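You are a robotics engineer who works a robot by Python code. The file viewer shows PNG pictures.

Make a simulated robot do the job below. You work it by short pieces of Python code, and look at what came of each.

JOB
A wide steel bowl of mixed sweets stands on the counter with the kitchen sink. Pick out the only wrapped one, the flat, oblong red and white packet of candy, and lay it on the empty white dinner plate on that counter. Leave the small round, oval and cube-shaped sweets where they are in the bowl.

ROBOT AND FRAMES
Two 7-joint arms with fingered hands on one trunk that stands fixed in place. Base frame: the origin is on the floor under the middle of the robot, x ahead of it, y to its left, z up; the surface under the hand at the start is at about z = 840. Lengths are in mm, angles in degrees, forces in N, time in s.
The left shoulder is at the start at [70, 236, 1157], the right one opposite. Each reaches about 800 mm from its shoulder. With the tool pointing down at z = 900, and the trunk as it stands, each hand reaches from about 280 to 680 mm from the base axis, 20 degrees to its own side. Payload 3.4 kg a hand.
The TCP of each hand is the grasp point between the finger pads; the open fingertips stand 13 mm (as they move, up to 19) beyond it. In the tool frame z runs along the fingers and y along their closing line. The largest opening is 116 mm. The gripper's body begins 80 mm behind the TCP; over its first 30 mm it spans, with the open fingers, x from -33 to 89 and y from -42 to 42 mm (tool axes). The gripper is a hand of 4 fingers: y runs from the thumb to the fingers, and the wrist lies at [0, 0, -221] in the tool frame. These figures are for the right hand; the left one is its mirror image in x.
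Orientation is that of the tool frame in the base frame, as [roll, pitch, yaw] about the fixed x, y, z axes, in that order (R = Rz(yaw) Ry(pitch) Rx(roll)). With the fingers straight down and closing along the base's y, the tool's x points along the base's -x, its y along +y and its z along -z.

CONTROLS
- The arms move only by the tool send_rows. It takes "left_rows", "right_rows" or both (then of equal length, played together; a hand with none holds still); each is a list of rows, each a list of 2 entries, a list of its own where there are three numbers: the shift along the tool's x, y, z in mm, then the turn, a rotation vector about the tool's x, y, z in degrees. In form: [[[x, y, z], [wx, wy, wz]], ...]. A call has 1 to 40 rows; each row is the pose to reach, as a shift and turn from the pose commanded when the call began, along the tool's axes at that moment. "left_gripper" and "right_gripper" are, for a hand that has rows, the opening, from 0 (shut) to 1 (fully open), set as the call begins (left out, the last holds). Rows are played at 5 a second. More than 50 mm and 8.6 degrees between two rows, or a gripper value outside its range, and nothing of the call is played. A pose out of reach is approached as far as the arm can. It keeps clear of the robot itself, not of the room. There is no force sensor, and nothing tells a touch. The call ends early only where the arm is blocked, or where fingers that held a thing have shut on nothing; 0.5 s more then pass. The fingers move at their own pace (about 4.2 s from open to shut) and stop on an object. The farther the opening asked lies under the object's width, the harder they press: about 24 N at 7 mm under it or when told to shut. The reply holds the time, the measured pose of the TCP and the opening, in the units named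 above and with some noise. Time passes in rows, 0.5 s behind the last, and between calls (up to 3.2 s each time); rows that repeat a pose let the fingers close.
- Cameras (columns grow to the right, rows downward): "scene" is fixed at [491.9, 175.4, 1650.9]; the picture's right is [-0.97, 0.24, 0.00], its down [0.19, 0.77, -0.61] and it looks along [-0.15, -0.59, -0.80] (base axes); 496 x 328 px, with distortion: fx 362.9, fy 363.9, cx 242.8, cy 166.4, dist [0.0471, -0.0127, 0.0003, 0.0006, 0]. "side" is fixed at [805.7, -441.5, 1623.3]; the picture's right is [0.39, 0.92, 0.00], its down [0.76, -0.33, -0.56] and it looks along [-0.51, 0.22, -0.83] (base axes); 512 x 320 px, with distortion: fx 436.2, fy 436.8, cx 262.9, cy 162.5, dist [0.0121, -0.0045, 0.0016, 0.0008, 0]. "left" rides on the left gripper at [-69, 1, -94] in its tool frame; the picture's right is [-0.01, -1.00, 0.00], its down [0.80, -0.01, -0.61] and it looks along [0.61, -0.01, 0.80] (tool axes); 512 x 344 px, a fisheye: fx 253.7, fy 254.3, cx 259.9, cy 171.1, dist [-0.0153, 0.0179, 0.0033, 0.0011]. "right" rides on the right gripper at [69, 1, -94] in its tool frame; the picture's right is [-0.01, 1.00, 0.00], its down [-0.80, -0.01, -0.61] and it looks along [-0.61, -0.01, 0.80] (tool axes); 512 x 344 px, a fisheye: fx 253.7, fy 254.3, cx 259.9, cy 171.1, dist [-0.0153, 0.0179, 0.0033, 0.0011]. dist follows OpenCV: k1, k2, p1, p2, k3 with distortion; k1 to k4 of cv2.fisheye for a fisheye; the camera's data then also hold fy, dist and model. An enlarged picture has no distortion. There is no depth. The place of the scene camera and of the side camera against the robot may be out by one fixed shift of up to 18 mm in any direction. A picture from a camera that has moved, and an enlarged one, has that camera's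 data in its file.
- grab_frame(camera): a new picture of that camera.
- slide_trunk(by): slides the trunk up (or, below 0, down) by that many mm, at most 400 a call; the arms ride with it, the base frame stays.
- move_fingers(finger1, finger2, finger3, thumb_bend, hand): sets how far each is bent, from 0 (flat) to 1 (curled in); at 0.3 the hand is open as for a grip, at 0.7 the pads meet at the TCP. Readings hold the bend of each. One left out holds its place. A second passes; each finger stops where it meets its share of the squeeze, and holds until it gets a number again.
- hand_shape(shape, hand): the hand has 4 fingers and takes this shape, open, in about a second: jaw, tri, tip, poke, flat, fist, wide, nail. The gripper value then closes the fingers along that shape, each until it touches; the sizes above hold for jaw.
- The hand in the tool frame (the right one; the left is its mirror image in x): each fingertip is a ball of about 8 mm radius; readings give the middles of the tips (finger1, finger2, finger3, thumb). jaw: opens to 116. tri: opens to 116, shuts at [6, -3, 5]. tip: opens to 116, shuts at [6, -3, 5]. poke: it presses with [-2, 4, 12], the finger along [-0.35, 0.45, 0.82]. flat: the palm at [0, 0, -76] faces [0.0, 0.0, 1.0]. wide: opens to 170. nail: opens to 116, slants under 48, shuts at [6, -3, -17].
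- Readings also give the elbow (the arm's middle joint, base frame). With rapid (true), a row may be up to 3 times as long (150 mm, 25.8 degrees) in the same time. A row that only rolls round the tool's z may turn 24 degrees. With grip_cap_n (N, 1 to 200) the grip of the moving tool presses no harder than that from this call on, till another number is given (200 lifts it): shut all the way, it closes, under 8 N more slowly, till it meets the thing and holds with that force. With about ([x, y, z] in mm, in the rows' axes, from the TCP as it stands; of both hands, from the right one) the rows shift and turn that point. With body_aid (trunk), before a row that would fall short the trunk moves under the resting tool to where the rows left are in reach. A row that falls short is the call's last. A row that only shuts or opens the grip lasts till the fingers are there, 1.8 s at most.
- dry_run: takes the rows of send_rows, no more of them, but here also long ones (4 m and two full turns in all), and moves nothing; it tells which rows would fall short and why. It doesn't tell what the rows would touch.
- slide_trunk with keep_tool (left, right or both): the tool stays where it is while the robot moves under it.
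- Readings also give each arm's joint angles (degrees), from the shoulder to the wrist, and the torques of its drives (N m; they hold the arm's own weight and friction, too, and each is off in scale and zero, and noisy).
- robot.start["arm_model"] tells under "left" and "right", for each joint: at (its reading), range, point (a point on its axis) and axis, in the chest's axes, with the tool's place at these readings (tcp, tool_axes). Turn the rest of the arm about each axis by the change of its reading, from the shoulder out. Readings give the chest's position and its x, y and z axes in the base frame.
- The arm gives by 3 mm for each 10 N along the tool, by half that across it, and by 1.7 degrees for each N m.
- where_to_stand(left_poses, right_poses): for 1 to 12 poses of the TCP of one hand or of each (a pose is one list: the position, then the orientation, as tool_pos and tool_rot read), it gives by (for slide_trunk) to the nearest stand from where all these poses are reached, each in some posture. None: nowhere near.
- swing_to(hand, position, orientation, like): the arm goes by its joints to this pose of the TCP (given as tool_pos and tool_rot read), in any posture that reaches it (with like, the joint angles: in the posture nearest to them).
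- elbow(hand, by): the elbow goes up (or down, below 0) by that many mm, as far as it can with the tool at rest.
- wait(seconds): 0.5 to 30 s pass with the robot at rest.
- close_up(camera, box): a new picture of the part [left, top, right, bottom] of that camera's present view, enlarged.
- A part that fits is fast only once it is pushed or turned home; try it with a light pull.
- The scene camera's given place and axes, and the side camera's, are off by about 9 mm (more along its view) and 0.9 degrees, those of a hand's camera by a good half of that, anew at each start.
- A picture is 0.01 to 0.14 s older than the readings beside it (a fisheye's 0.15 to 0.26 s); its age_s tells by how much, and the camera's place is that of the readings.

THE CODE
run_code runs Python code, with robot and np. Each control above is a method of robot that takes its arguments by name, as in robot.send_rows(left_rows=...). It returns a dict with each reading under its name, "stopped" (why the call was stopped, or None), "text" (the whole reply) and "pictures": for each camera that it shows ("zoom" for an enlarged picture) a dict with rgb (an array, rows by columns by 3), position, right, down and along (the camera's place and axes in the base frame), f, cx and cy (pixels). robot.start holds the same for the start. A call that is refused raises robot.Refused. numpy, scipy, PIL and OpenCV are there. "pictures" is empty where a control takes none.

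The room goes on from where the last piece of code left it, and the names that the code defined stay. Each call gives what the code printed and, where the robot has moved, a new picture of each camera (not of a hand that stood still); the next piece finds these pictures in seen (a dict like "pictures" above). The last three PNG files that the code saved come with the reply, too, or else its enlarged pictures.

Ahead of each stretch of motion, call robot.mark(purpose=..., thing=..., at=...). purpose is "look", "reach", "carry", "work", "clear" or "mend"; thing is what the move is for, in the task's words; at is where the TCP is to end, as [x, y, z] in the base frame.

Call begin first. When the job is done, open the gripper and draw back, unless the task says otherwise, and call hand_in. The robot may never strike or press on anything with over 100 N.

Request:
begin()

```text
The code runs in /workdir/runs/start0.
clock: 0.0
left_tool_pos: [467.9, -80.6, 1195.1]
left_tool_rot: [180.0, -0.1, -180.0]
left_width: 115.8
left_shape: jaw
left_bend: [0.3, 0.3, 0.3, 0.3]
left_fingertips: [[-18.4, 65.7, 4.4], [18.7, 66.6, 5.4], [18.9, -66.1, 4.2], [-19.0, -65.8, 4.2]]
left_joint angles: [118.5, -16.7, -75.9, 33.2, -78.4, 115.2, -34.0]
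left_joint torques: [10.64, 3.49, 2.37, -1.29, 0.07, -0.04, -0.21]
left_elbow: [290.5, 130.1, 1282.6]
right_tool_pos: [394.8, -437.6, 1176.3]
right_tool_rot: [179.9, 0.0, 179.9]
right_width: 115.8
right_shape: jaw
right_bend: [0.3, 0.3, 0.3, 0.3]
right_fingertips: [[18.9, 65.7, 5.4], [-19.4, 65.6, 5.2], [-19.3, -65.9, 4.9], [19.6, -65.8, 5.2]]
right_joint angles: [2.4, 140.5, -1.6, 90.0, -39.6, 91.3, 88.7]
right_joint torques: [4.46, 10.7, 3.25, -2.8, -0.09, 0.04, 0.02]
right_elbow: [89.3, -409.8, 1371.1]
trunk travel left (down, up): [-664.0, 276.0]
chest position: [3.4, -1.3, 1157.8]
chest axes: [[1.0, 0.0002, -0.0023], [-0.0002, 1.0, 0.0019], [0.0023, -0.0019, 1.0]]
at 0 s; pictures: scene, right, left, side
```

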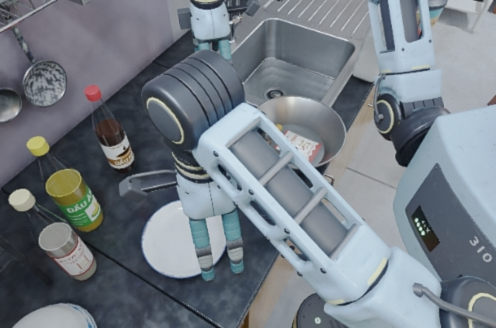

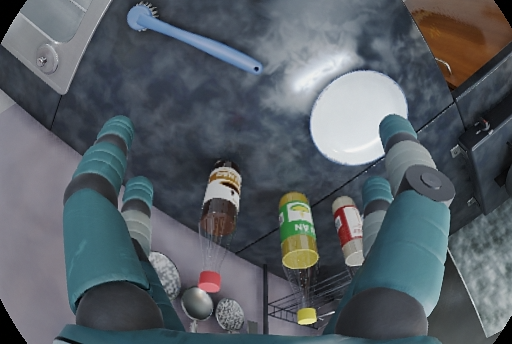

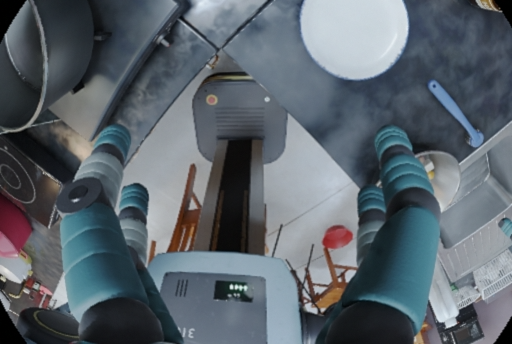

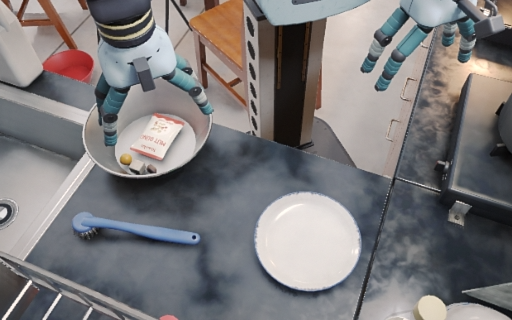

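```python
from PIL import Image
import cv2, json
st=robot.start
print(st.keys())
print(st['arm_model'])
for k,p in st['pictures'].items():
    print(k,{kk:(vv if kk!='rgb' else vv.shape) for kk,vv in p.items()})
z1=robot.close_up(camera='side',box=[70,70,230,190])
z2=robot.close_up(camera='scene',box=[250,85,360,175])
print(z1['text'])
for n,z in (('a',z1),('b',z2)):
    p=z['pictures']['zoom']
    print({kk:(vv if kk!='rgb' else vv.shape) for kk,vv in p.items()})
    Image.fromarray(p['rgb']).save(n+'.png')
```

```text
dict_keys(['stopped', 'text', 'clock', 'left_tool_pos', 'left_tool_rot', 'left_width', 'left_shape', 'left_bend', 'left_fingertips', 'left_joint angles', 'left_joint torques', 'left_elbow', 'right_tool_pos', 'right_tool_rot', 'right_width', 'right_shape', 'right_bend', 'right_fingertips', 'right_joint angles', 'right_joint torques', 'right_elbow', 'trunk travel left (down, up)', 'chest position', 'chest axes', 'pictures', 'arm_model'])
{'left': {'at': [118.5, -16.73, -75.86, 33.19, -78.43, 115.18, -34.04], 'range': [[-66.0, 170.0], [-23.0, 147.0], [-147.0, 147.0], [2.0, 144.0], [-164.0, 164.0], [-115.0, 115.0], [-172.0, 172.0]], 'point': [[67.3, 171.3, -0.1], [67.3, 238.2, -0.2], [136.3, 214.7, 37.5], [286.8, 133.1, 127.8], [357.7, 78.2, 174.8], [462.0, -76.3, 263.5], [462.2, -76.4, 208.5]], 'axis': [[0.0, -1.0, 0.0019], [-0.4792, 0.0016, 0.8777], [-0.8405, 0.287, -0.4595], [0.403, -0.2356, -0.8844], [-0.5052, 0.7485, -0.4296], [0.8285, 0.56, 0.0015], [-0.0038, 0.0029, 1.0]], 'slides': [False, False, False, False, False, False, False], 'tcp': [462.8, -76.9, 42.0], 'tool_axes': [[-1.0, -0.0003, -0.0038], [-0.0002, 1.0, -0.0029], [0.0038, -0.0029, -1.0]]}, 'right': {'at': [2.44, 140.45, -1.61, 89.96, -39.64, 91.34, 88.75], 'range': [[-66.0, 170.0], [-23.0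, 147.0], [-147.0, 147.0], [2.0, 144.0], [-164.0, 164.0], [-115.0, 115.0], [-172.0, 172.0]], 'point': [[67.3, -167.0, 0.6], [67.3, -233.9, 0.7], [64.4, -286.1, 64.0], [86.5, -408.3, 212.5], [182.5, -428.7, 237.3], [388.8, -433.2, 243.0], [389.0, -433.4, 188.0]], 'axis': [[0.0, -1.0, 0.0019], [-0.999, -0.0001, -0.0449], [-0.0346, -0.6353, 0.7715], [-0.0006, 0.772, 0.6357], [0.9994, -0.022, 0.0277], [0.0221, 0.9998, -0.0026], [0.0042, -0.0027, -1.0]], 'slides': [False, False, False, False, False, False, False], 'tcp': [389.7, -433.8, 21.6], 'tool_axes': [[-1.0, 0.0003, -0.0042], [0.0003, 1.0, -0.0027], [0.0042, -0.0027, -1.0]]}}
scene {'position': array([ 491.9,  175.4, 1650.9]), 'right': array([-0.9697,  0.2445,  0.    ]), 'down': array([ 0.1946,  0.7717, -0.6055]), 'along': array([-0.148 , -0.5871, -0.7959]), 'f': 362.9, 'cx': 242.8, 'cy': 166.4, 'fy': 363.9, 'dist': array([ 0.0471, -0.0127,  0.0003,  0.0006,  0.    ]), 'model': 'radial', 'age_s': 0.103, 'rgb': (328, 496, 3)}
right {'position': array([ 324.8, -438.3, 1270.4]), 'right': array([9.5e-03, 1.0e+00, 5.0e-04]), 'down': array([ 0.7944, -0.0078,  0.6073]), 'along': array([ 0.6073, -0.0053, -0.7944]), 'f': 253.7, 'cx': 259.9, 'cy': 171.1, 'fy': 254.3, 'dist': array([-0.0153,  0.0179,  0.0033,  0.0011]), 'model': 'fisheye', 'age_s': 0.193, 'rgb': (344, 512, 3)}
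left {'position': array([ 537.8,  -80.3, 1290.2]), 'right': array([ 0.0106, -1.    , -0.0016]), 'down': array([-0.7954, -0.0094,  0.606 ]), 'along': array([-0.6059, -0.0052, -0.7955]), 'f': 253.7, 'cx': 259.9, 'cy': 171.1, 'fy': 254.3, 'dist': array([-0.0153,  0.0179,  0.0033,  0.0011]), 'model': 'fisheye', 'age_s': 0.231, 'rgb': (344, 512, 3)}
side {'position': array([ 805.7, -441.5, 1623.3]), 'right': array([0.3945, 0.9189, 0.    ]), 'down': array([ 0.7627, -0.3274, -0.5577]), 'along': array([-0.5125,  0.22  , -0.83  ]), 'f': 436.2, 'cx': 262.9, 'cy': 162.5, 'fy': 436.8, 'dist': array([ 0.0121, -0.0045,  0.0016,  0.0008,  0.    ]), 'model': 'radial', 'age_s': 0.107, 'rgb': (320, 512, 3)}
2.67 times; it has an f, cx and cy of its own
{'position': array([ 805.7, -441.5, 1623.3]), 'right': array([0.3945, 0.9189, 0.    ]), 'down': array([ 0.7627, -0.3274, -0.5577]), 'along': array([-0.5125,  0.22  , -0.83  ]), 'f': 1163.6, 'cx': 556.9, 'cy': 246.5, 'age_s': 0.107, 'rgb': (320, 512, 3)}
{'position': array([ 491.9,  175.4, 1650.9]), 'right': array([-0.9697,  0.2445,  0.    ]), 'down': array([ 0.1946,  0.7717, -0.6055]), 'along': array([-0.148 , -0.5871, -0.7959]), 'f': 1312.7, 'cx': 24.1, 'cy': 293.0, 'age_s': 0.103, 'rgb': (324, 496, 3)}
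at 0 s; pictures: a.png, b.png
```

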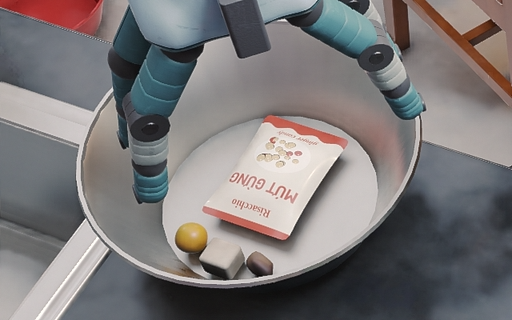

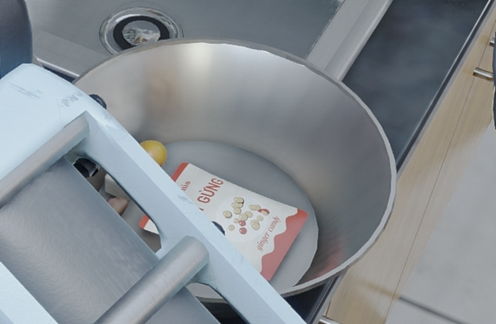

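```python
def up(p,name,s=2):
    im=Image.fromarray(p['rgb']); im=im.resize((im.width*s,im.height*s),Image.LANCZOS); im.save(name)
z3=robot.close_up(camera='side',box=[112,108,198,180])
z4=robot.close_up(camera='scene',box=[262,118,345,173])
z5=robot.close_up(camera='left',box=[390,135,480,215])
for n,z in (('a',z3),('b',z4),('c',z5)):
    p=z['pictures']['zoom']
    print({kk:(vv if kk!='rgb' else vv.shape) for kk,vv in p.items()})
    up(p,n+'.png')
```

```text
{'position': array([ 805.7, -441.5, 1623.3]), 'right': array([0.3945, 0.9189, 0.    ]), 'down': array([ 0.7627, -0.3274, -0.5577]), 'along': array([-0.5125,  0.22  , -0.83  ]), 'f': 1941.2, 'cx': 735.9, 'cy': 242.4, 'age_s': 0.107, 'rgb': (320, 512, 3)}
{'position': array([ 491.9,  175.4, 1650.9]), 'right': array([-0.9697,  0.2445,  0.    ]), 'down': array([ 0.1946,  0.7717, -0.6055]), 'along': array([-0.148 , -0.5871, -0.7959]), 'f': 2146.9, 'cx': -109.8, 'cy': 285.3, 'age_s': 0.103, 'rgb': (324, 496, 3)}
{'position': array([ 537.8,  -80.3, 1290.2]), 'right': array([ 0.0106, -1.    , -0.0016]), 'down': array([-0.7954, -0.0094,  0.606 ]), 'along': array([-0.6059, -0.0052, -0.7955]), 'f': 811.9, 'cx': -458.7, 'cy': 238.2, 'age_s': 0.231, 'rgb': (512, 512, 3)}
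at 0 s; pictures: a.png, b.png, c.png
```

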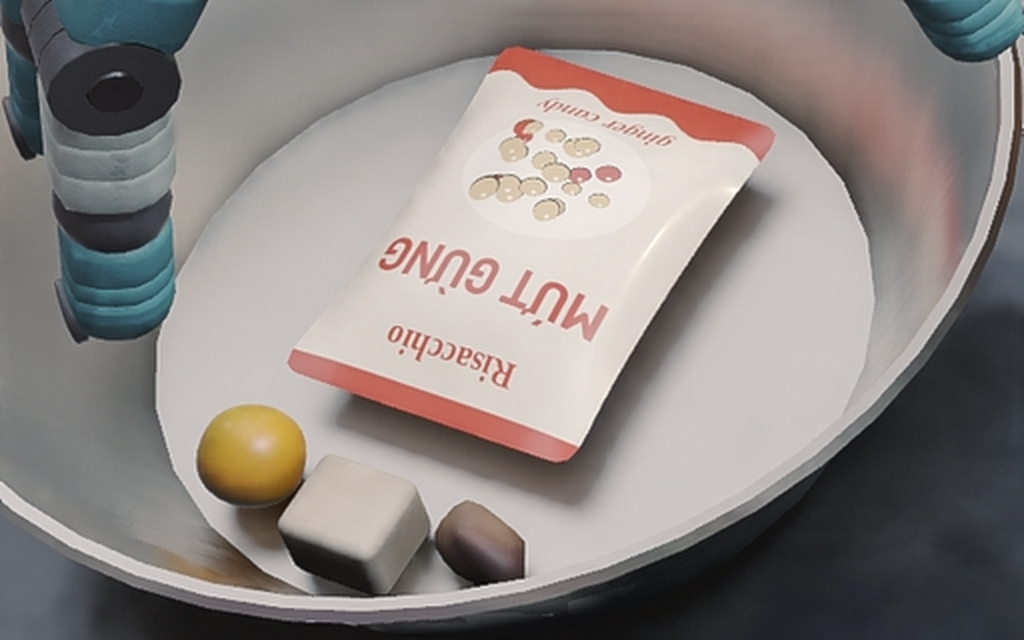

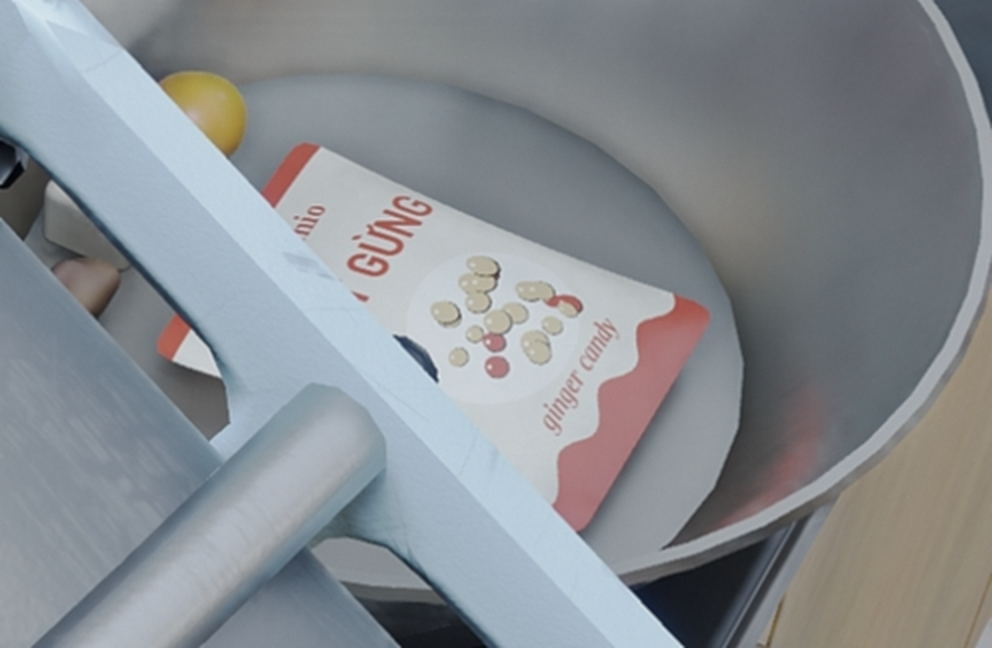

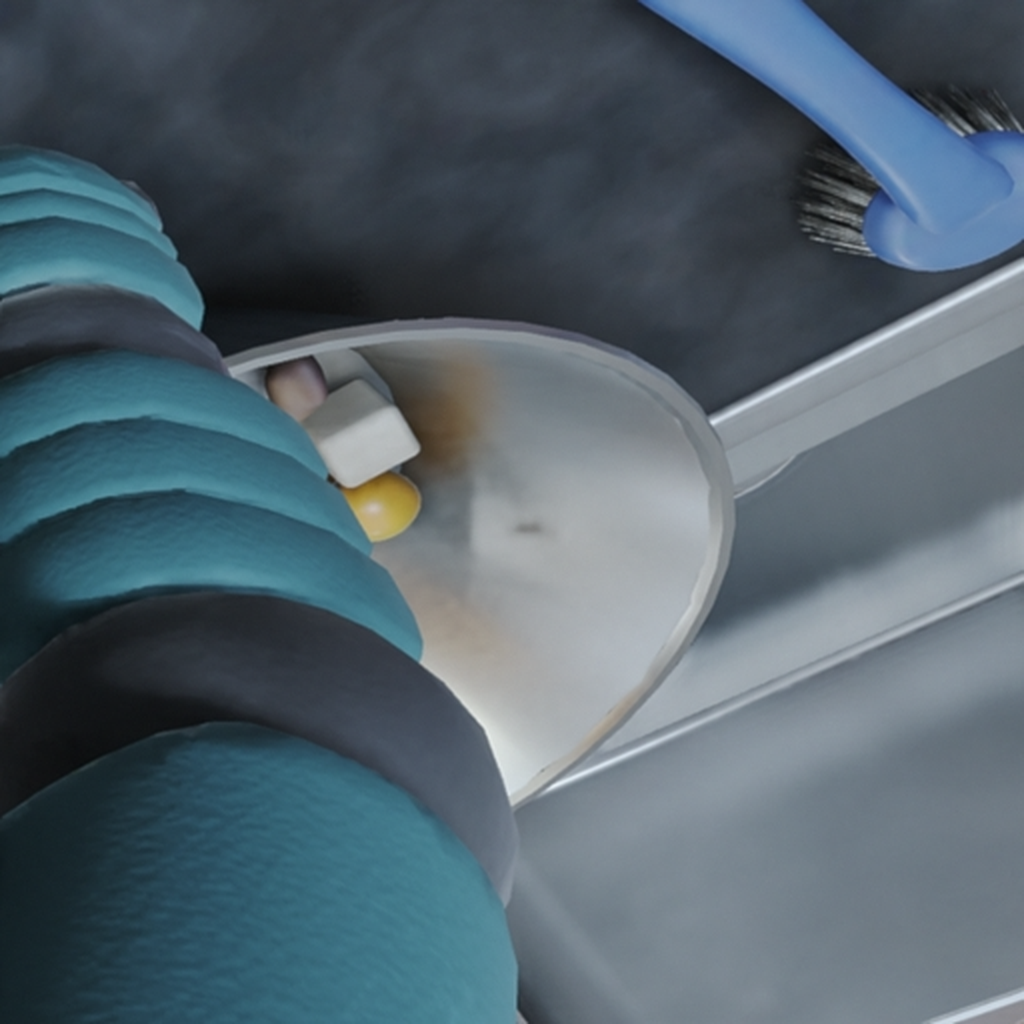

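```python
def ray(p,u,v):
    if p.get('model')=='fisheye':
        K=np.array([[p['f'],0,p['cx']],[0,p['fy'],p['cy']],[0,0,1.]])
        x,y=cv2.fisheye.undistortPoints(np.array([[[u,v]]],float),K,np.array(p['dist'],float))[0,0]
    elif p.get('model')=='radial':
        K=np.array([[p['f'],0,p['cx']],[0,p['fy'],p['cy']],[0,0,1.]])
        x,y=cv2.undistortPoints(np.array([[[u,v]]],float),K,np.array(p['dist'],float))[0,0]
    else:
        x=(u-p['cx'])/p['f']; y=(v-p['cy'])/p['f']
    d=x*p['right']+y*p['down']+p['along']
    return np.array(p['position'],float),d/np.linalg.norm(d)
def tri(rs):
    A=np.zeros((3,3));b=np.zeros(3)
    for o,d in rs:
        M=np.eye(3)-np.outer(d,d);A+=M;b+=M@o
    X=np.linalg.solve(A,b)
    return X,[float(np.linalg.norm(np.cross(X-o,d)).round(1)) for o,d in rs]
def onz(p,u,v,z):
    o,d=ray(p,u,v); return o+d*(z-o[2])/d[2]
def proj(p,X):
    X=np.atleast_2d(np.array(X,float))-p['position']
    c=np.stack([X@p['right'],X@p['down'],X@p['along']],1)
    if p.get('model')=='fisheye':
        K=np.array([[p['f'],0,p['cx']],[0,p['fy'],p['cy']],[0,0,1.]])
        return cv2.fisheye.projectPoints(c[None],np.zeros(3),np.zeros(3),K,np.array(p['dist'],float))[0][0]
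    if p.get('model')=='radial':
        K=np.array([[p['f'],0,p['cx']],[0,p['fy'],p['cy']],[0,0,1.]])
        return cv2.projectPoints(c,np.zeros(3),np.zeros(3),K,np.array(p['dist'],float))[0][:,0]
    return np.stack([p['cx']+p['f']*c[:,0]/c[:,2],p['cy']+p['f']*c[:,1]/c[:,2]],1)
np.set_printoptions(precision=1,suppress=True)
Z=lambda z:z['pictures']['zoom']
h=lambda u,v:((u+.5)/2-.5,(v+.5)/2-.5)
pts={'A':((508,44),(712,312)),'B':((777,128),(578,537)),'C':((570,464),(155,352)),'D':((286,364),(303,141)),'ball':((251,455),(200,115)),'red1':((608,174),(497,367)),'cookie':((549,208),(445,314))}
for k,(a,b) in pts.items():
    print(k,*tri([ray(Z(z3),*h(*a)),ray(Z(z4),*h(*b))]))
print(tri([ray(Z(z3),*h(251,455)),ray(Z(z4),*h(200,115)),ray(Z(z5),*h(381,504))]))
print(tri([ray(Z(z3),*h(251,455)),ray(Z(z5),*h(381,504))]))
z6=robot.close_up(camera='side',box=[235,180,385,300])
z7=robot.close_up(camera='right',box=[295,55,425,180])
z8=robot.close_up(camera='left',box=[290,0,420,95])
for n,z in (('a',z6),('b',z7),('c',z8)):
    p=Z(z)
    up(p,n+'.png')
```

```text
A [ 118.  -414.8  873.8] [4.8, 4.8]
B [ 171.6 -360.3  873. ] [3.8, 3.8]
C [ 249.6 -435.7  874. ] [4.3, 4.3]
D [ 195.3 -490.   875.2] [4.8, 4.8]
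ball [ 217.6 -503.9  875.4] [5.2, 5.2]
red1 [ 177.3 -403.8  883.9] [4.5, 4.5]
cookie [ 184.6 -419.9  886.9] [4.3, 4.3]
(array([ 217.3, -503.7,  875.9]), [5.6, 4.8, 0.9])
(array([ 220.3, -501.8,  876.2]), [3.1, 3.1])
at 0 s; pictures: a.png, b.png, c.png
```

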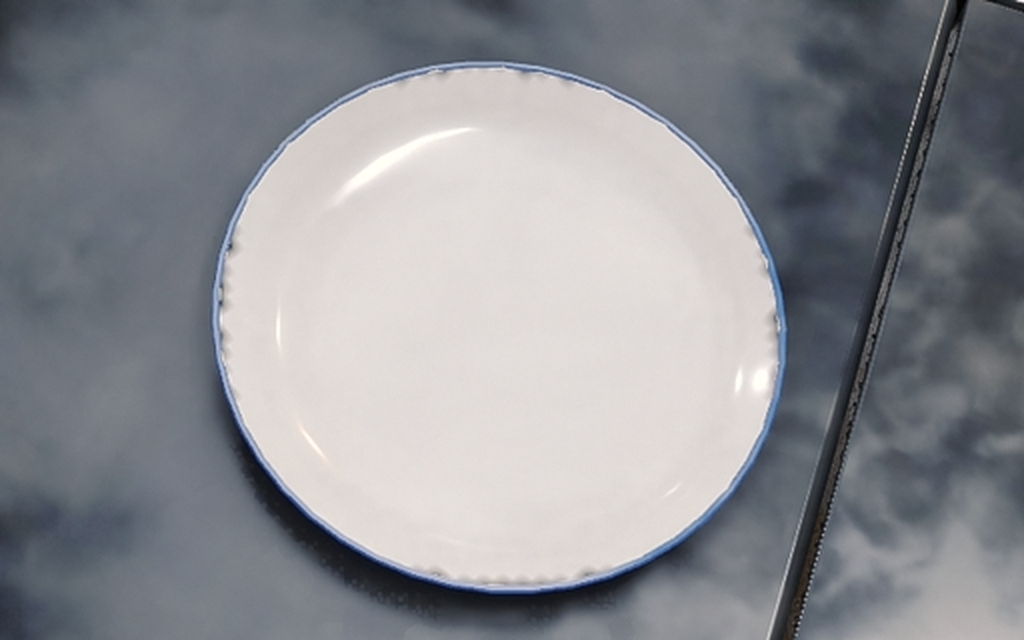

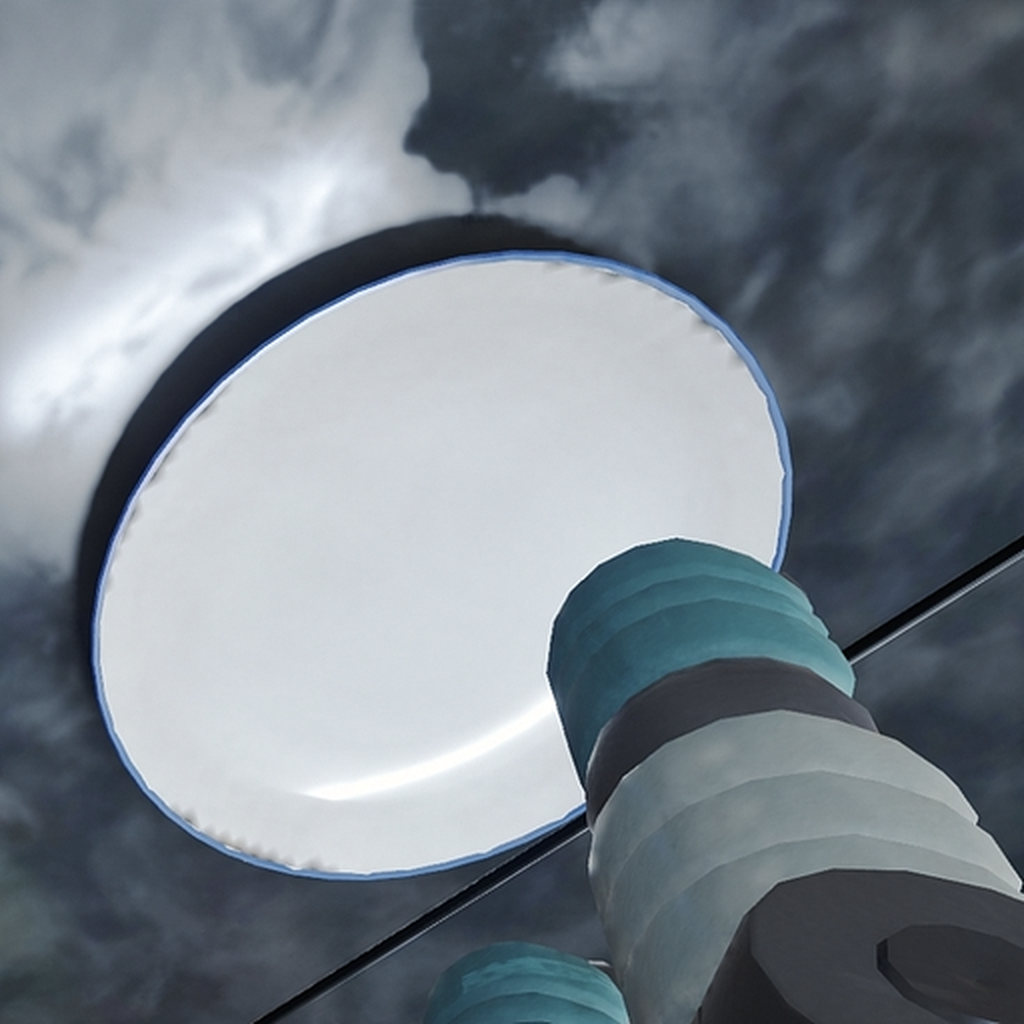

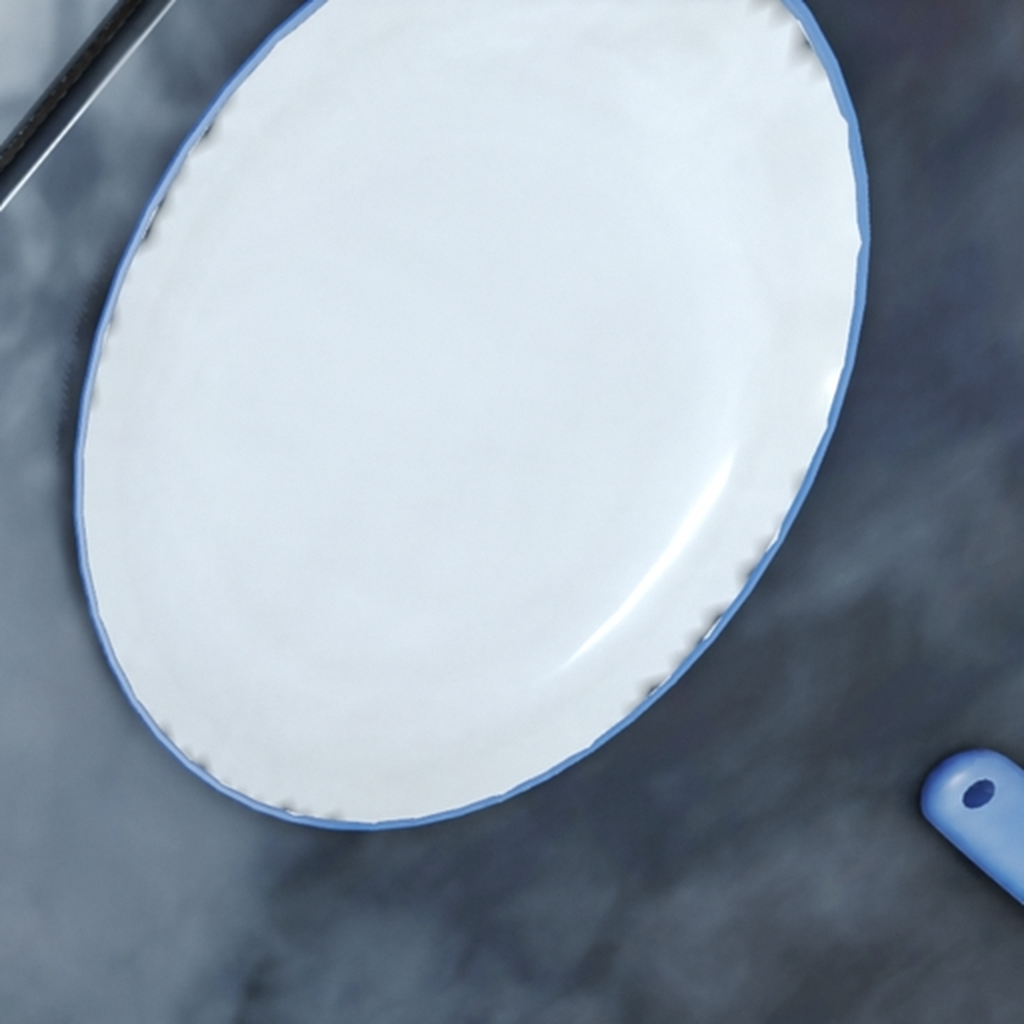

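```python
z9=robot.close_up(camera='scene',box=[125,185,265,290])
z10=robot.close_up(camera='side',box=[340,0,500,100])
z11=robot.close_up(camera='side',box=[60,195,210,265])
for n,z in (('a',z9),('b',z10),('c',z1)):
    up(Z(z),n+'.png')
```

```text
at 0 s; pictures: a.png, b.png, c.png
```

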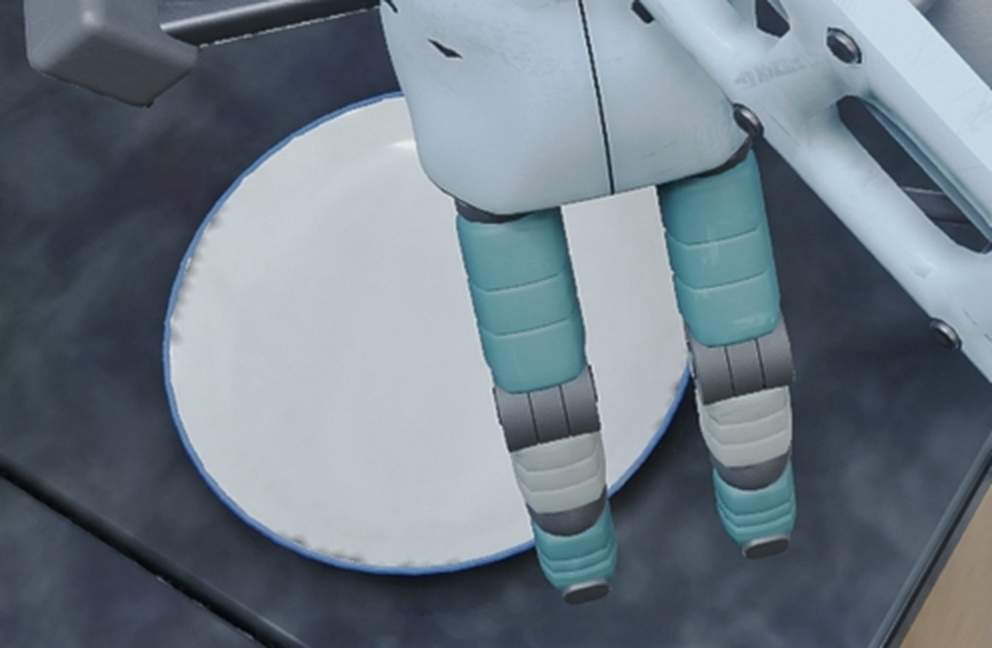

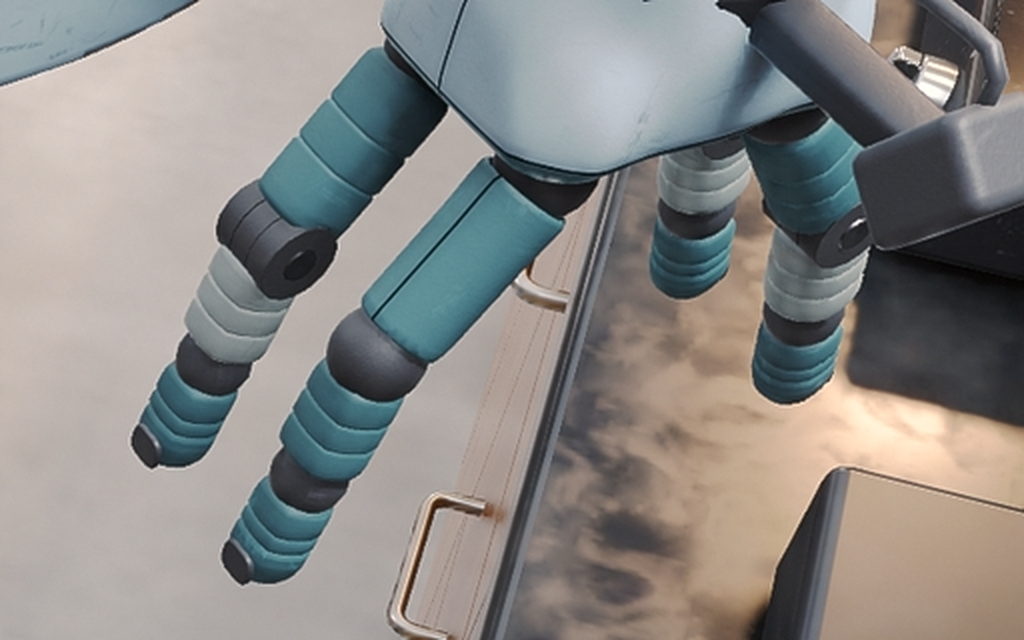

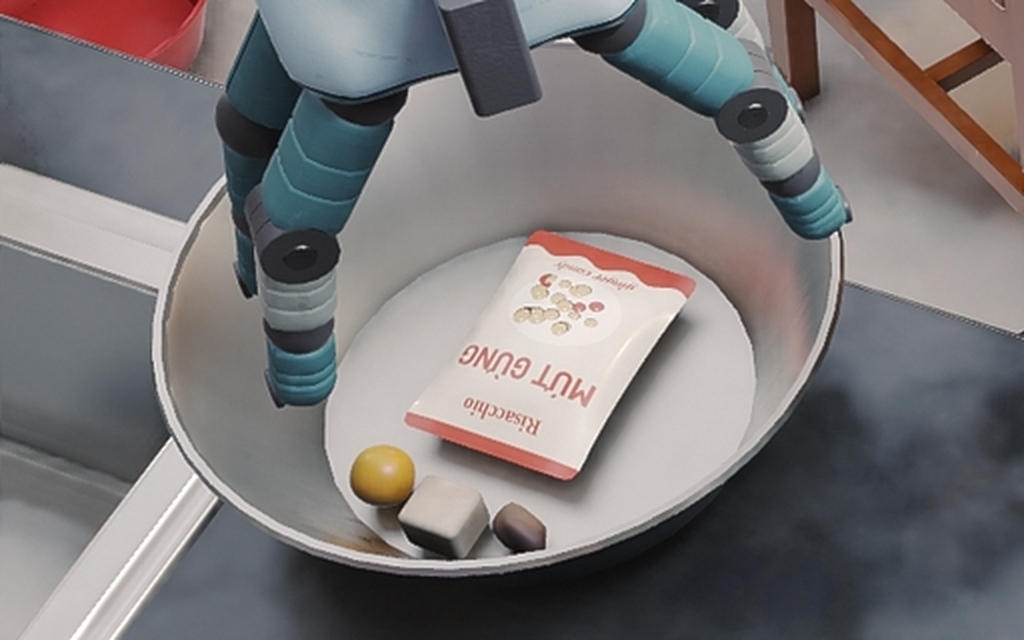

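```python
P=st['pictures']
up(P['side'],'a.png',3);up(P['left'],'b.png',3);up(P['right'],'c.png',3)
```

```text
at 0 s; pictures: a.png, b.png, c.png
```

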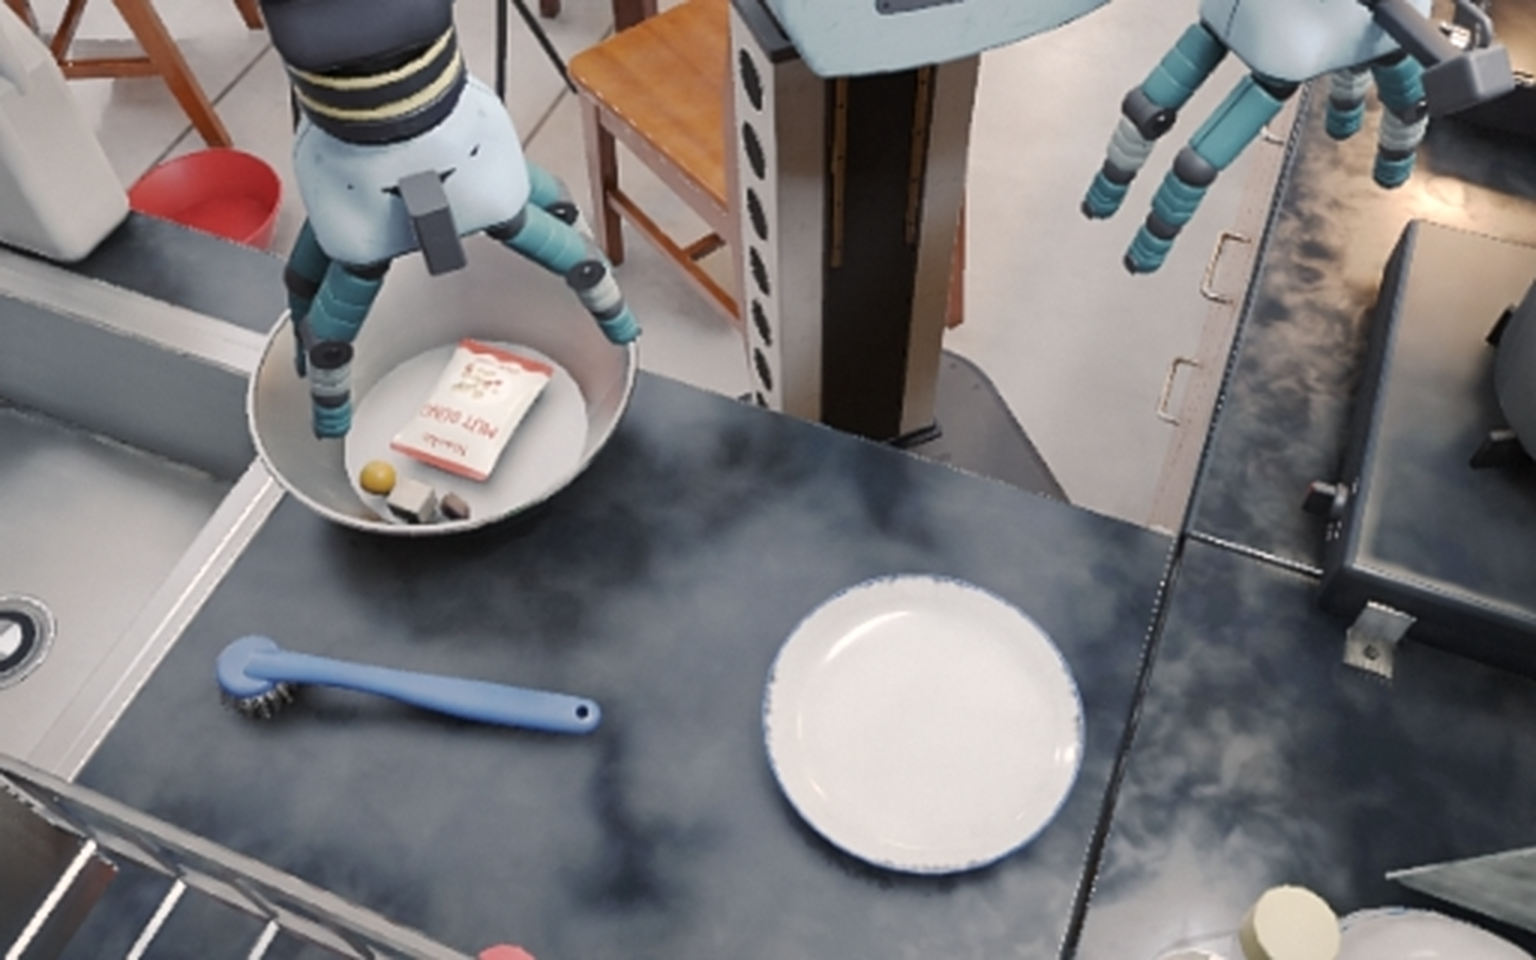

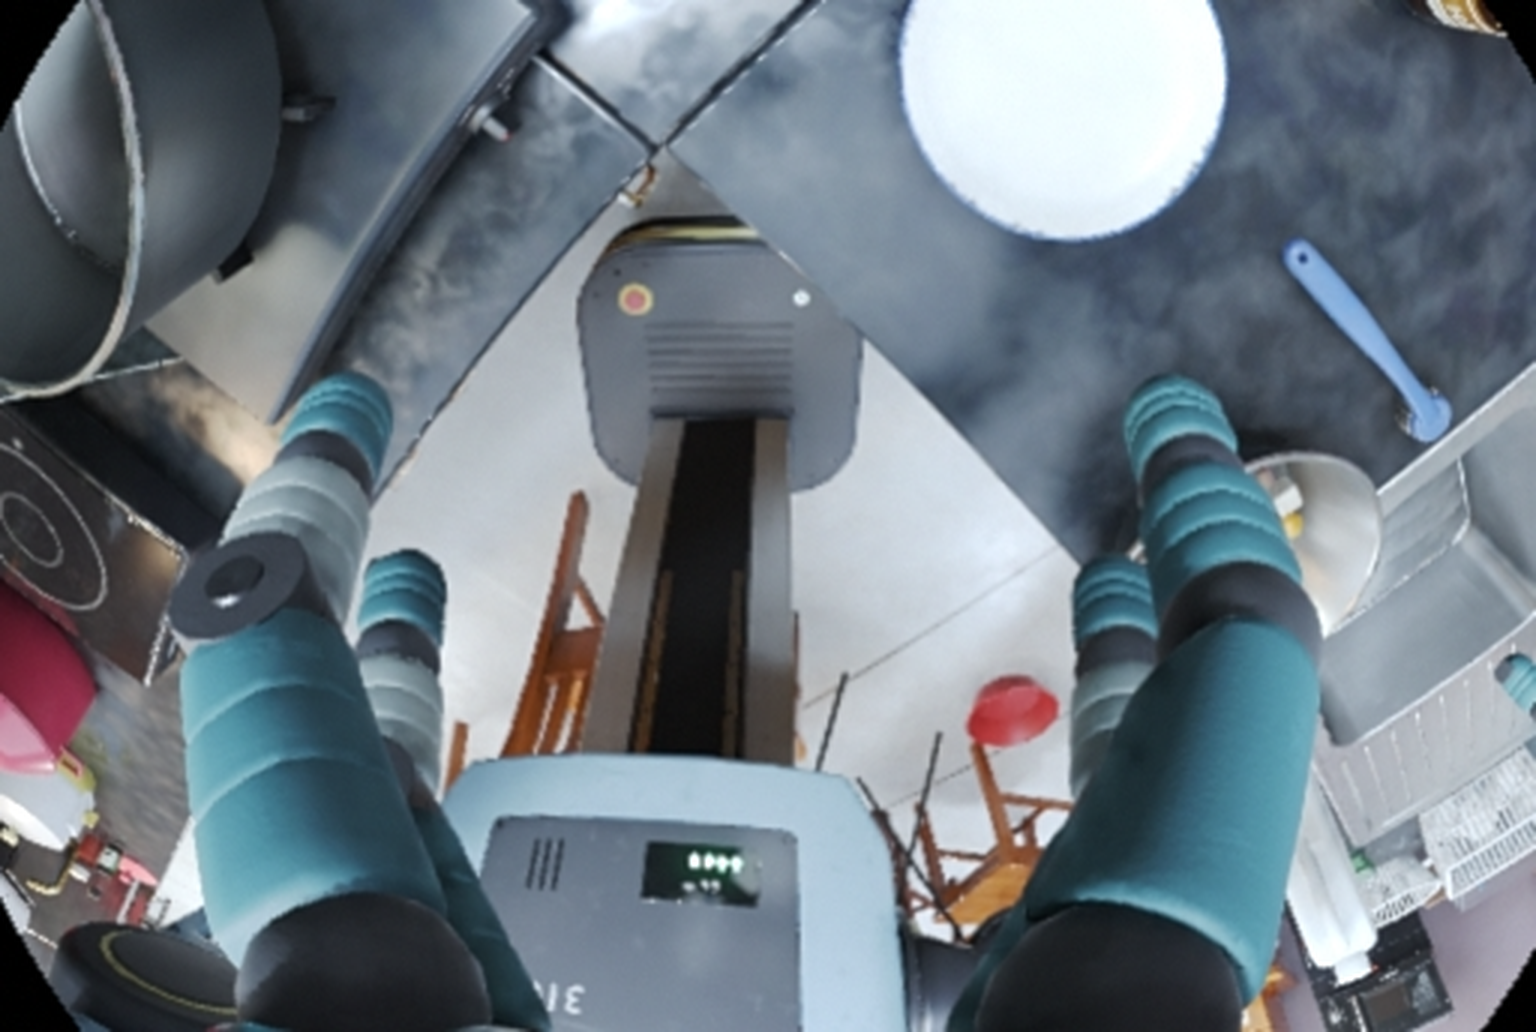

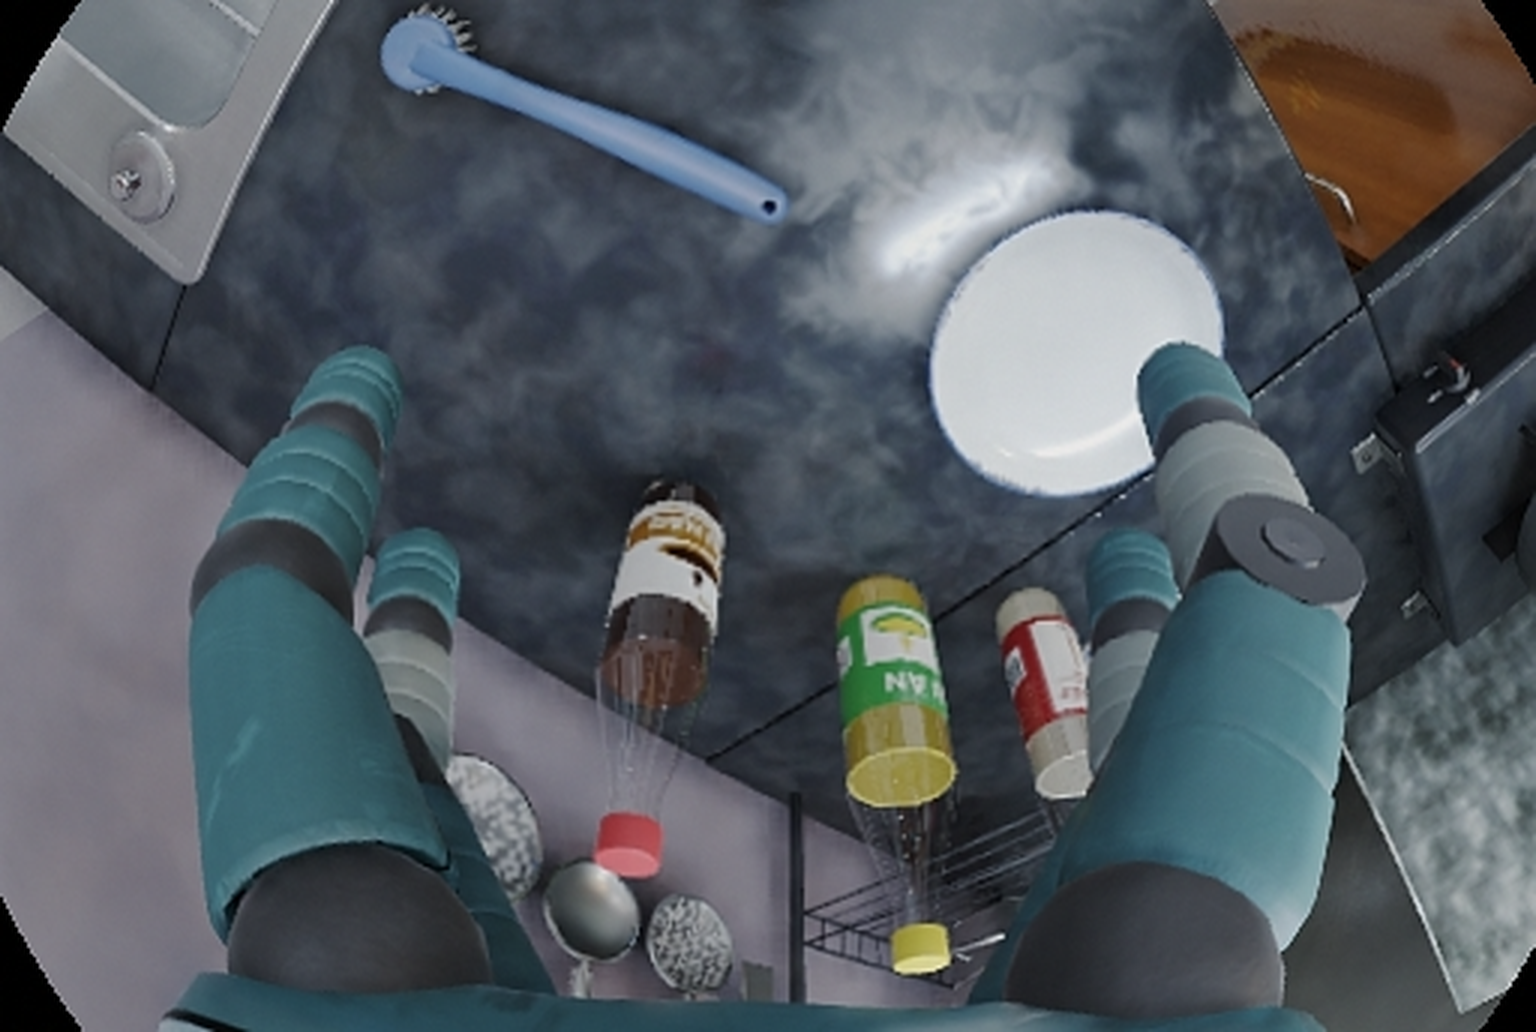

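```python
from scipy.spatial.transform import Rotation as Rot
from scipy.optimize import least_squares
def RM(rpy): return Rot.from_euler('xyz',rpy,degrees=True).as_matrix()
t3=lambda u,v:((u+.5)/3-.5,(v+.5)/3-.5)
def adj(p,x):
    # x: shift (cam axes) and rotvec (cam axes, deg)
    B=np.stack([p['right'],p['down'],p['along']],1)
    B2=B@Rot.from_rotvec(np.radians(x[3:])).as_matrix()
    q=dict(p);q['position']=p['position']+B@x[:3];q['right'],q['down'],q['along']=B2.T
    return q
obs=[] # (name, cam, pic, u,v, sigma_mm)
for k,(a,b) in pts.items():
    obs+= [(k,'side',Z(z3),*h(*a),.7),(k,'scene',Z(z4),*h(*b),.7)]
obs+=[('ball','left',Z(z5),*h(381,504),1.)]
obs+=[('hole','left',Z(z8),*h(978,793),.7),('hole','side',P['side'],*t3(582,712),1),('hole','right',P['right'],*t3(769,206),1)]
obs+=[('corner','left',P['left'],*t3(658,150),2),('corner','side',P['side'],*t3(1183,537),2),('corner','right',P['right'],*t3(1364,303),2)]
known={}
for hn in('left','right'):
    R=RM(st[hn+'_tool_rot'])
    for i,t in enumerate(st[hn+'_fingertips']):
        known[hn+str(i)]=np.array(st[hn+'_tool_pos'])+R@np.array(t)
for k,v in known.items():
    print(k,v,proj(Z(z10),v)*2,proj(Z(z1),v)*2,proj(Z(z9),v)*2)
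```

```text
left0 [ 486.3  -14.9 1190.7] [[714.7 395.9]] [[2117.7  -42.9]] [[598.  502.2]]
left1 [ 449.2  -14.  1189.7] [[616.2 292.8]] [[2035.7 -128.7]] [[769.2 467.1]]
left2 [ 449.  -146.7 1190.9] [[108.5 452.3]] [[1613.3    4. ]] [[642.4 -28.1]]
left3 [ 486.9 -146.4 1190.9] [[200.7 570.4]] [[1690.   102.2]] [[491.7   3.9]]
right0 [ 376.  -371.9 1171. ] [[-974.9  590. ]] [[711.9 118.6]] [[ 724.7 -599.2]]
right1 [ 414.3 -372.  1171.2] [[-920.3  712.9]] [[757.3 220.8]] [[ 606.6 -580.3]]
right2 [ 414.  -503.5 1171.3] [[-1544.    908.8]] [[238.3 383.9]] [[ 533.8 -825. ]]
right3 [ 375.1 -503.4 1171. ] [[-1580.4   771.5]] [[208.  269.6]] [[ 642.7 -840.3]]
at 0 s; pictures: none, as the robot has not moved
```

```python
kobs=[('left0','side',Z(z10),*h(792,368),1.5),('left1','side',Z(z10),*h(687,265),1.5),('left2','side',Z(z10),*h(174,432),1.5),('left3','side',Z(z10),*h(268,546),1.5),
('right1','side',Z(z1),*h(816,211),1.5),('right2','side',Z(z1),*h(301,377),1.5),('left0','scene',Z(z9),*h(578,562),1.5),('left1','scene',Z(z9),*h(757,520),1.5)]
cobs=[]
def addc(n,cam,p,L,s=1.0,f=h):
    for u,v in L: cobs.append((n,cam,p,*f(u,v),s))
addc('plate','side',Z(z6),[(490,64),(215,320),(783,340),(505,591),(290,141),(706,157),(700,522),(310,508)])
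addc('plate','right',Z(z7),[(520,254),(95,650),(350,877),(788,480),(250,358),(700,305),(150,795),(530,841)])
addc('plate','left',Z(z8),[(78,480),(360,826),(865,230),(700,655),(200,130),(130,700),(810,20)])
addc('plate','scene',Z(z9),[(167,350),(410,571),(250,172),(240,518),(650,457),(380,98)])
addc('rim','side',Z(z1),[(158,340),(190,230),(220,490),(430,568),(640,521),(780,400),(838,270)])
addc('rim','scene',Z(z2),[(200,40),(300,62),(370,115),(393,175),(345,265),(280,293),(100,62)],f=lambda u,v:(u,v))
addc('rim','left',Z(z5),[(250,362),(440,326),(620,362),(722,500),(660,670),(540,782)])
addc('floor','side',Z(z3),[(157,380),(195,250),(300,132),(440,65),(620,55),(800,135),(873,280),(850,400),(200,510),(290,585)])
addc('floor','scene',Z(z4),[(330,74),(500,103),(650,190),(730,300),(743,400),(700,510)])
cams=['scene','side','left','right']
names=sorted({o[0] for o in obs})
X0={n:tri([ray(o[2],o[3],o[4]) for o in obs if o[0]==n])[0] for n in names}
C0={'plate':[520,-200,860,100],'rim':[190,-440,950,130],'floor':[190,-430,850,85]}
def solve():
    names=sorted({o[0] for o in obs})
    X0={n:tri([ray(o[2],o[3],o[4]) for o in obs if o[0]==n])[0] for n in names}
    cn=list(C0)
    def unpack(x):
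        cx={c:x[6*i:6*i+6] for i,c in enumerate(cams)};k=24
        X={n:x[k+3*i:k+3*i+3] for i,n in enumerate(names)};k+=3*len(names)
        C={n:x[k+4*i:k+4*i+4] for i,n in enumerate(cn)}
        return cx,X,C
    def res(x):
        cx,X,C=unpack(x);r=[]
        for c in cams:
            s=(11,11,13,.6,.6,.6) if c in('scene','side') else (3,3,4,.35,.35,.35)
            r+=list(cx[c]/np.array(s))
        for n,c,p,u,v,s in obs+kobs:
            o,d=ray(adj(p,cx[c]),u,v);Y=X[n] if n in X else known[n]
            r+=list(np.cross(Y-o,d)/s)
        for n,c,p,u,v,s in cobs:
            Y=onz(adj(p,cx[c]),u,v,C[n][2]);r.append((np.linalg.norm(Y[:2]-C[n][:2])-C[n][3])/s)
        return np.array(r)
    x0=np.concatenate([np.zeros(24)]+[X0[n] for n in names]+[C0[n] for n in cn])
    s=least_squares(res,x0,loss='soft_l1')
    cx,X,C=unpack(s.x)
    sd=np.sqrt(np.diag(np.linalg.inv(s.jac.T@s.jac)));_,sX,sC=unpack(sd)
    print('rms',np.sqrt(np.mean(s.fun**2)),np.abs(s.fun).max())
    for c in cams:print(c,cx[c])
    for n in X:print(n,X[n],sX[n])
    for n in C:print(n,C[n],sC[n])
    return cx,X,C
cx,X,C=solve()
```

```text
rms 0.556276979864842 3.20371330692484
scene [ 1.2 -6.4 23.5 -0.2  0.1  0. ]
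side [-9.6  3.   0.6 -0.  -0.5  0.4]
left [ 1.9 -3.  -0.  -0.   0.1  0.2]
right [ 1.5 -1.   3.8  0.2  0.1 -0.3]
A [ 108.4 -430.2  862.2] [4.1 3.  4.9]
B [ 162.5 -375.3  861.7] [3.5 2.5 4.6]
C [ 239.8 -451.5  861. ] [3.1 2.6 4.4]
D [ 184.8 -506.4  862. ] [3.6 3.1 4.8]
ball [ 207.2 -520.6  862.1] [3.4 3.1 4.7]
cookie [ 175.  -435.3  874.9] [3.5 2.7 4.5]
corner [462.8 -12.3 833.5] [2.4 2.9 5. ]
hole [ 430.2 -444.1  851.5] [2.  2.  3.7]
red1 [ 167.9 -419.1  872.1] [3.5 2.7 4.5]
plate [ 520.9 -248.1  860.6   99.5] [1.6 1.4 3.1 0.6]
rim [ 183.3 -453.   920.5  129. ] [3.3 2.6 4.3 0.9]
floor [ 183.8 -451.9  847.9   88. ] [3.6 2.8 4.9 0.7]
at 0 s; pictures: none, as the robot has not moved
```

```python
cur={'p':np.array(st['right_tool_pos'],float),'R':RM(st['right_tool_rot'])}
def row(p,R,c=None):
    c=c or cur
    return [[float(v) for v in c['R'].T@(np.array(p,float)-c['p'])],[float(v) for v in np.degrees(Rot.from_matrix(c['R'].T@R).as_rotvec())]]
Rg=RM([180,0,135])
for yaw in (135,160,180):
    Rp=RM([180,0,yaw])
    d=robot.dry_run(right_rows=[row([174,-441,1000],Rg),row([174,-441,863],Rg),row([174,-441,990],Rg),row([521,-248,950],Rp),row([521,-248,863],Rp),row([521,-248,1000],Rp)])
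    print(d['text'])
print(d)
print(robot.where_to_stand(right_poses=[[174,-441,1000,180,0,135],[174,-441,863,180,0,135],[521,-248,863,180,0,160]])['text'])
```

```text
right hand would fall short: row 2, 3 (row 2: joint 2, 4 at its end (1 is at the shoulder); short by 114.0 mm and 0.0 degrees; another posture of the arm reaches the last pose; with body_aid the robot looks for a place from which the rows are in reach)
right fingertips at the last pose, as now bent (base frame): [[553.0, -187.0, 994.0], [580.0, -214.0, 994.0], [487.0, -308.0, 994.0], [460.0, -281.0, 994.0]]
right hand would fall short: row 2, 3 (row 2: joint 2, 4 at its end (1 is at the shoulder); short by 114.0 mm and 0.0 degrees; another posture of the arm reaches the last pose; with body_aid the robot looks for a place from which the rows are in reach)
right fingertips at the last pose, as now bent (base frame): [[525.0, -179.0, 994.0], [560.0, -192.0, 994.0], [515.0, -316.0, 994.0], [480.0, -303.0, 994.0]]
right hand would fall short: row 2, 3 (row 2: joint 2, 4 at its end (1 is at the shoulder); short by 114.0 mm and 0.0 degrees; another posture of the arm reaches the last pose; with body_aid the robot looks for a place from which the rows are in reach)
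right fingertips at the last pose, as now bent (base frame): [[501.0, -182.0, 994.0], [539.0, -181.0, 994.0], [539.0, -313.0, 994.0], [501.0, -314.0, 994.0]]
{'stopped': None, 'text': 'right hand would fall short: row 2, 3 (row 2: joint 2, 4 at its end (1 is at the shoulder); short by 114.0 mm and 0.0 degrees; another posture of the arm reaches the last pose; with body_aid the robot looks for a place from which the rows are in reach)\nright fingertips at the last pose, as now bent (base frame): [[501.0, -182.0, 994.0], [539.0, -181.0, 994.0], [539.0, -313.0, 994.0], [501.0, -314.0, 994.0]]', 'right hand would fall short': 'row 2, 3 (row 2: joint 2, 4 at its end (1 is at the shoulder); short by 114.0 mm and 0.0 degrees; another posture of the arm reaches the last pose; with body_aid the robot looks for a place from which the rows are in reach)', 'right fingertips at the last pose, as now bent (base frame)': [[501.0, -182.0, 994.0], [539.0, -181.0, 994.0], [539.0, -313.0, 994.0], [501.0, -314.0, 994.0]], 'pictures': {}}
by: 0.0
at 0 s; pictures: scene, side
```

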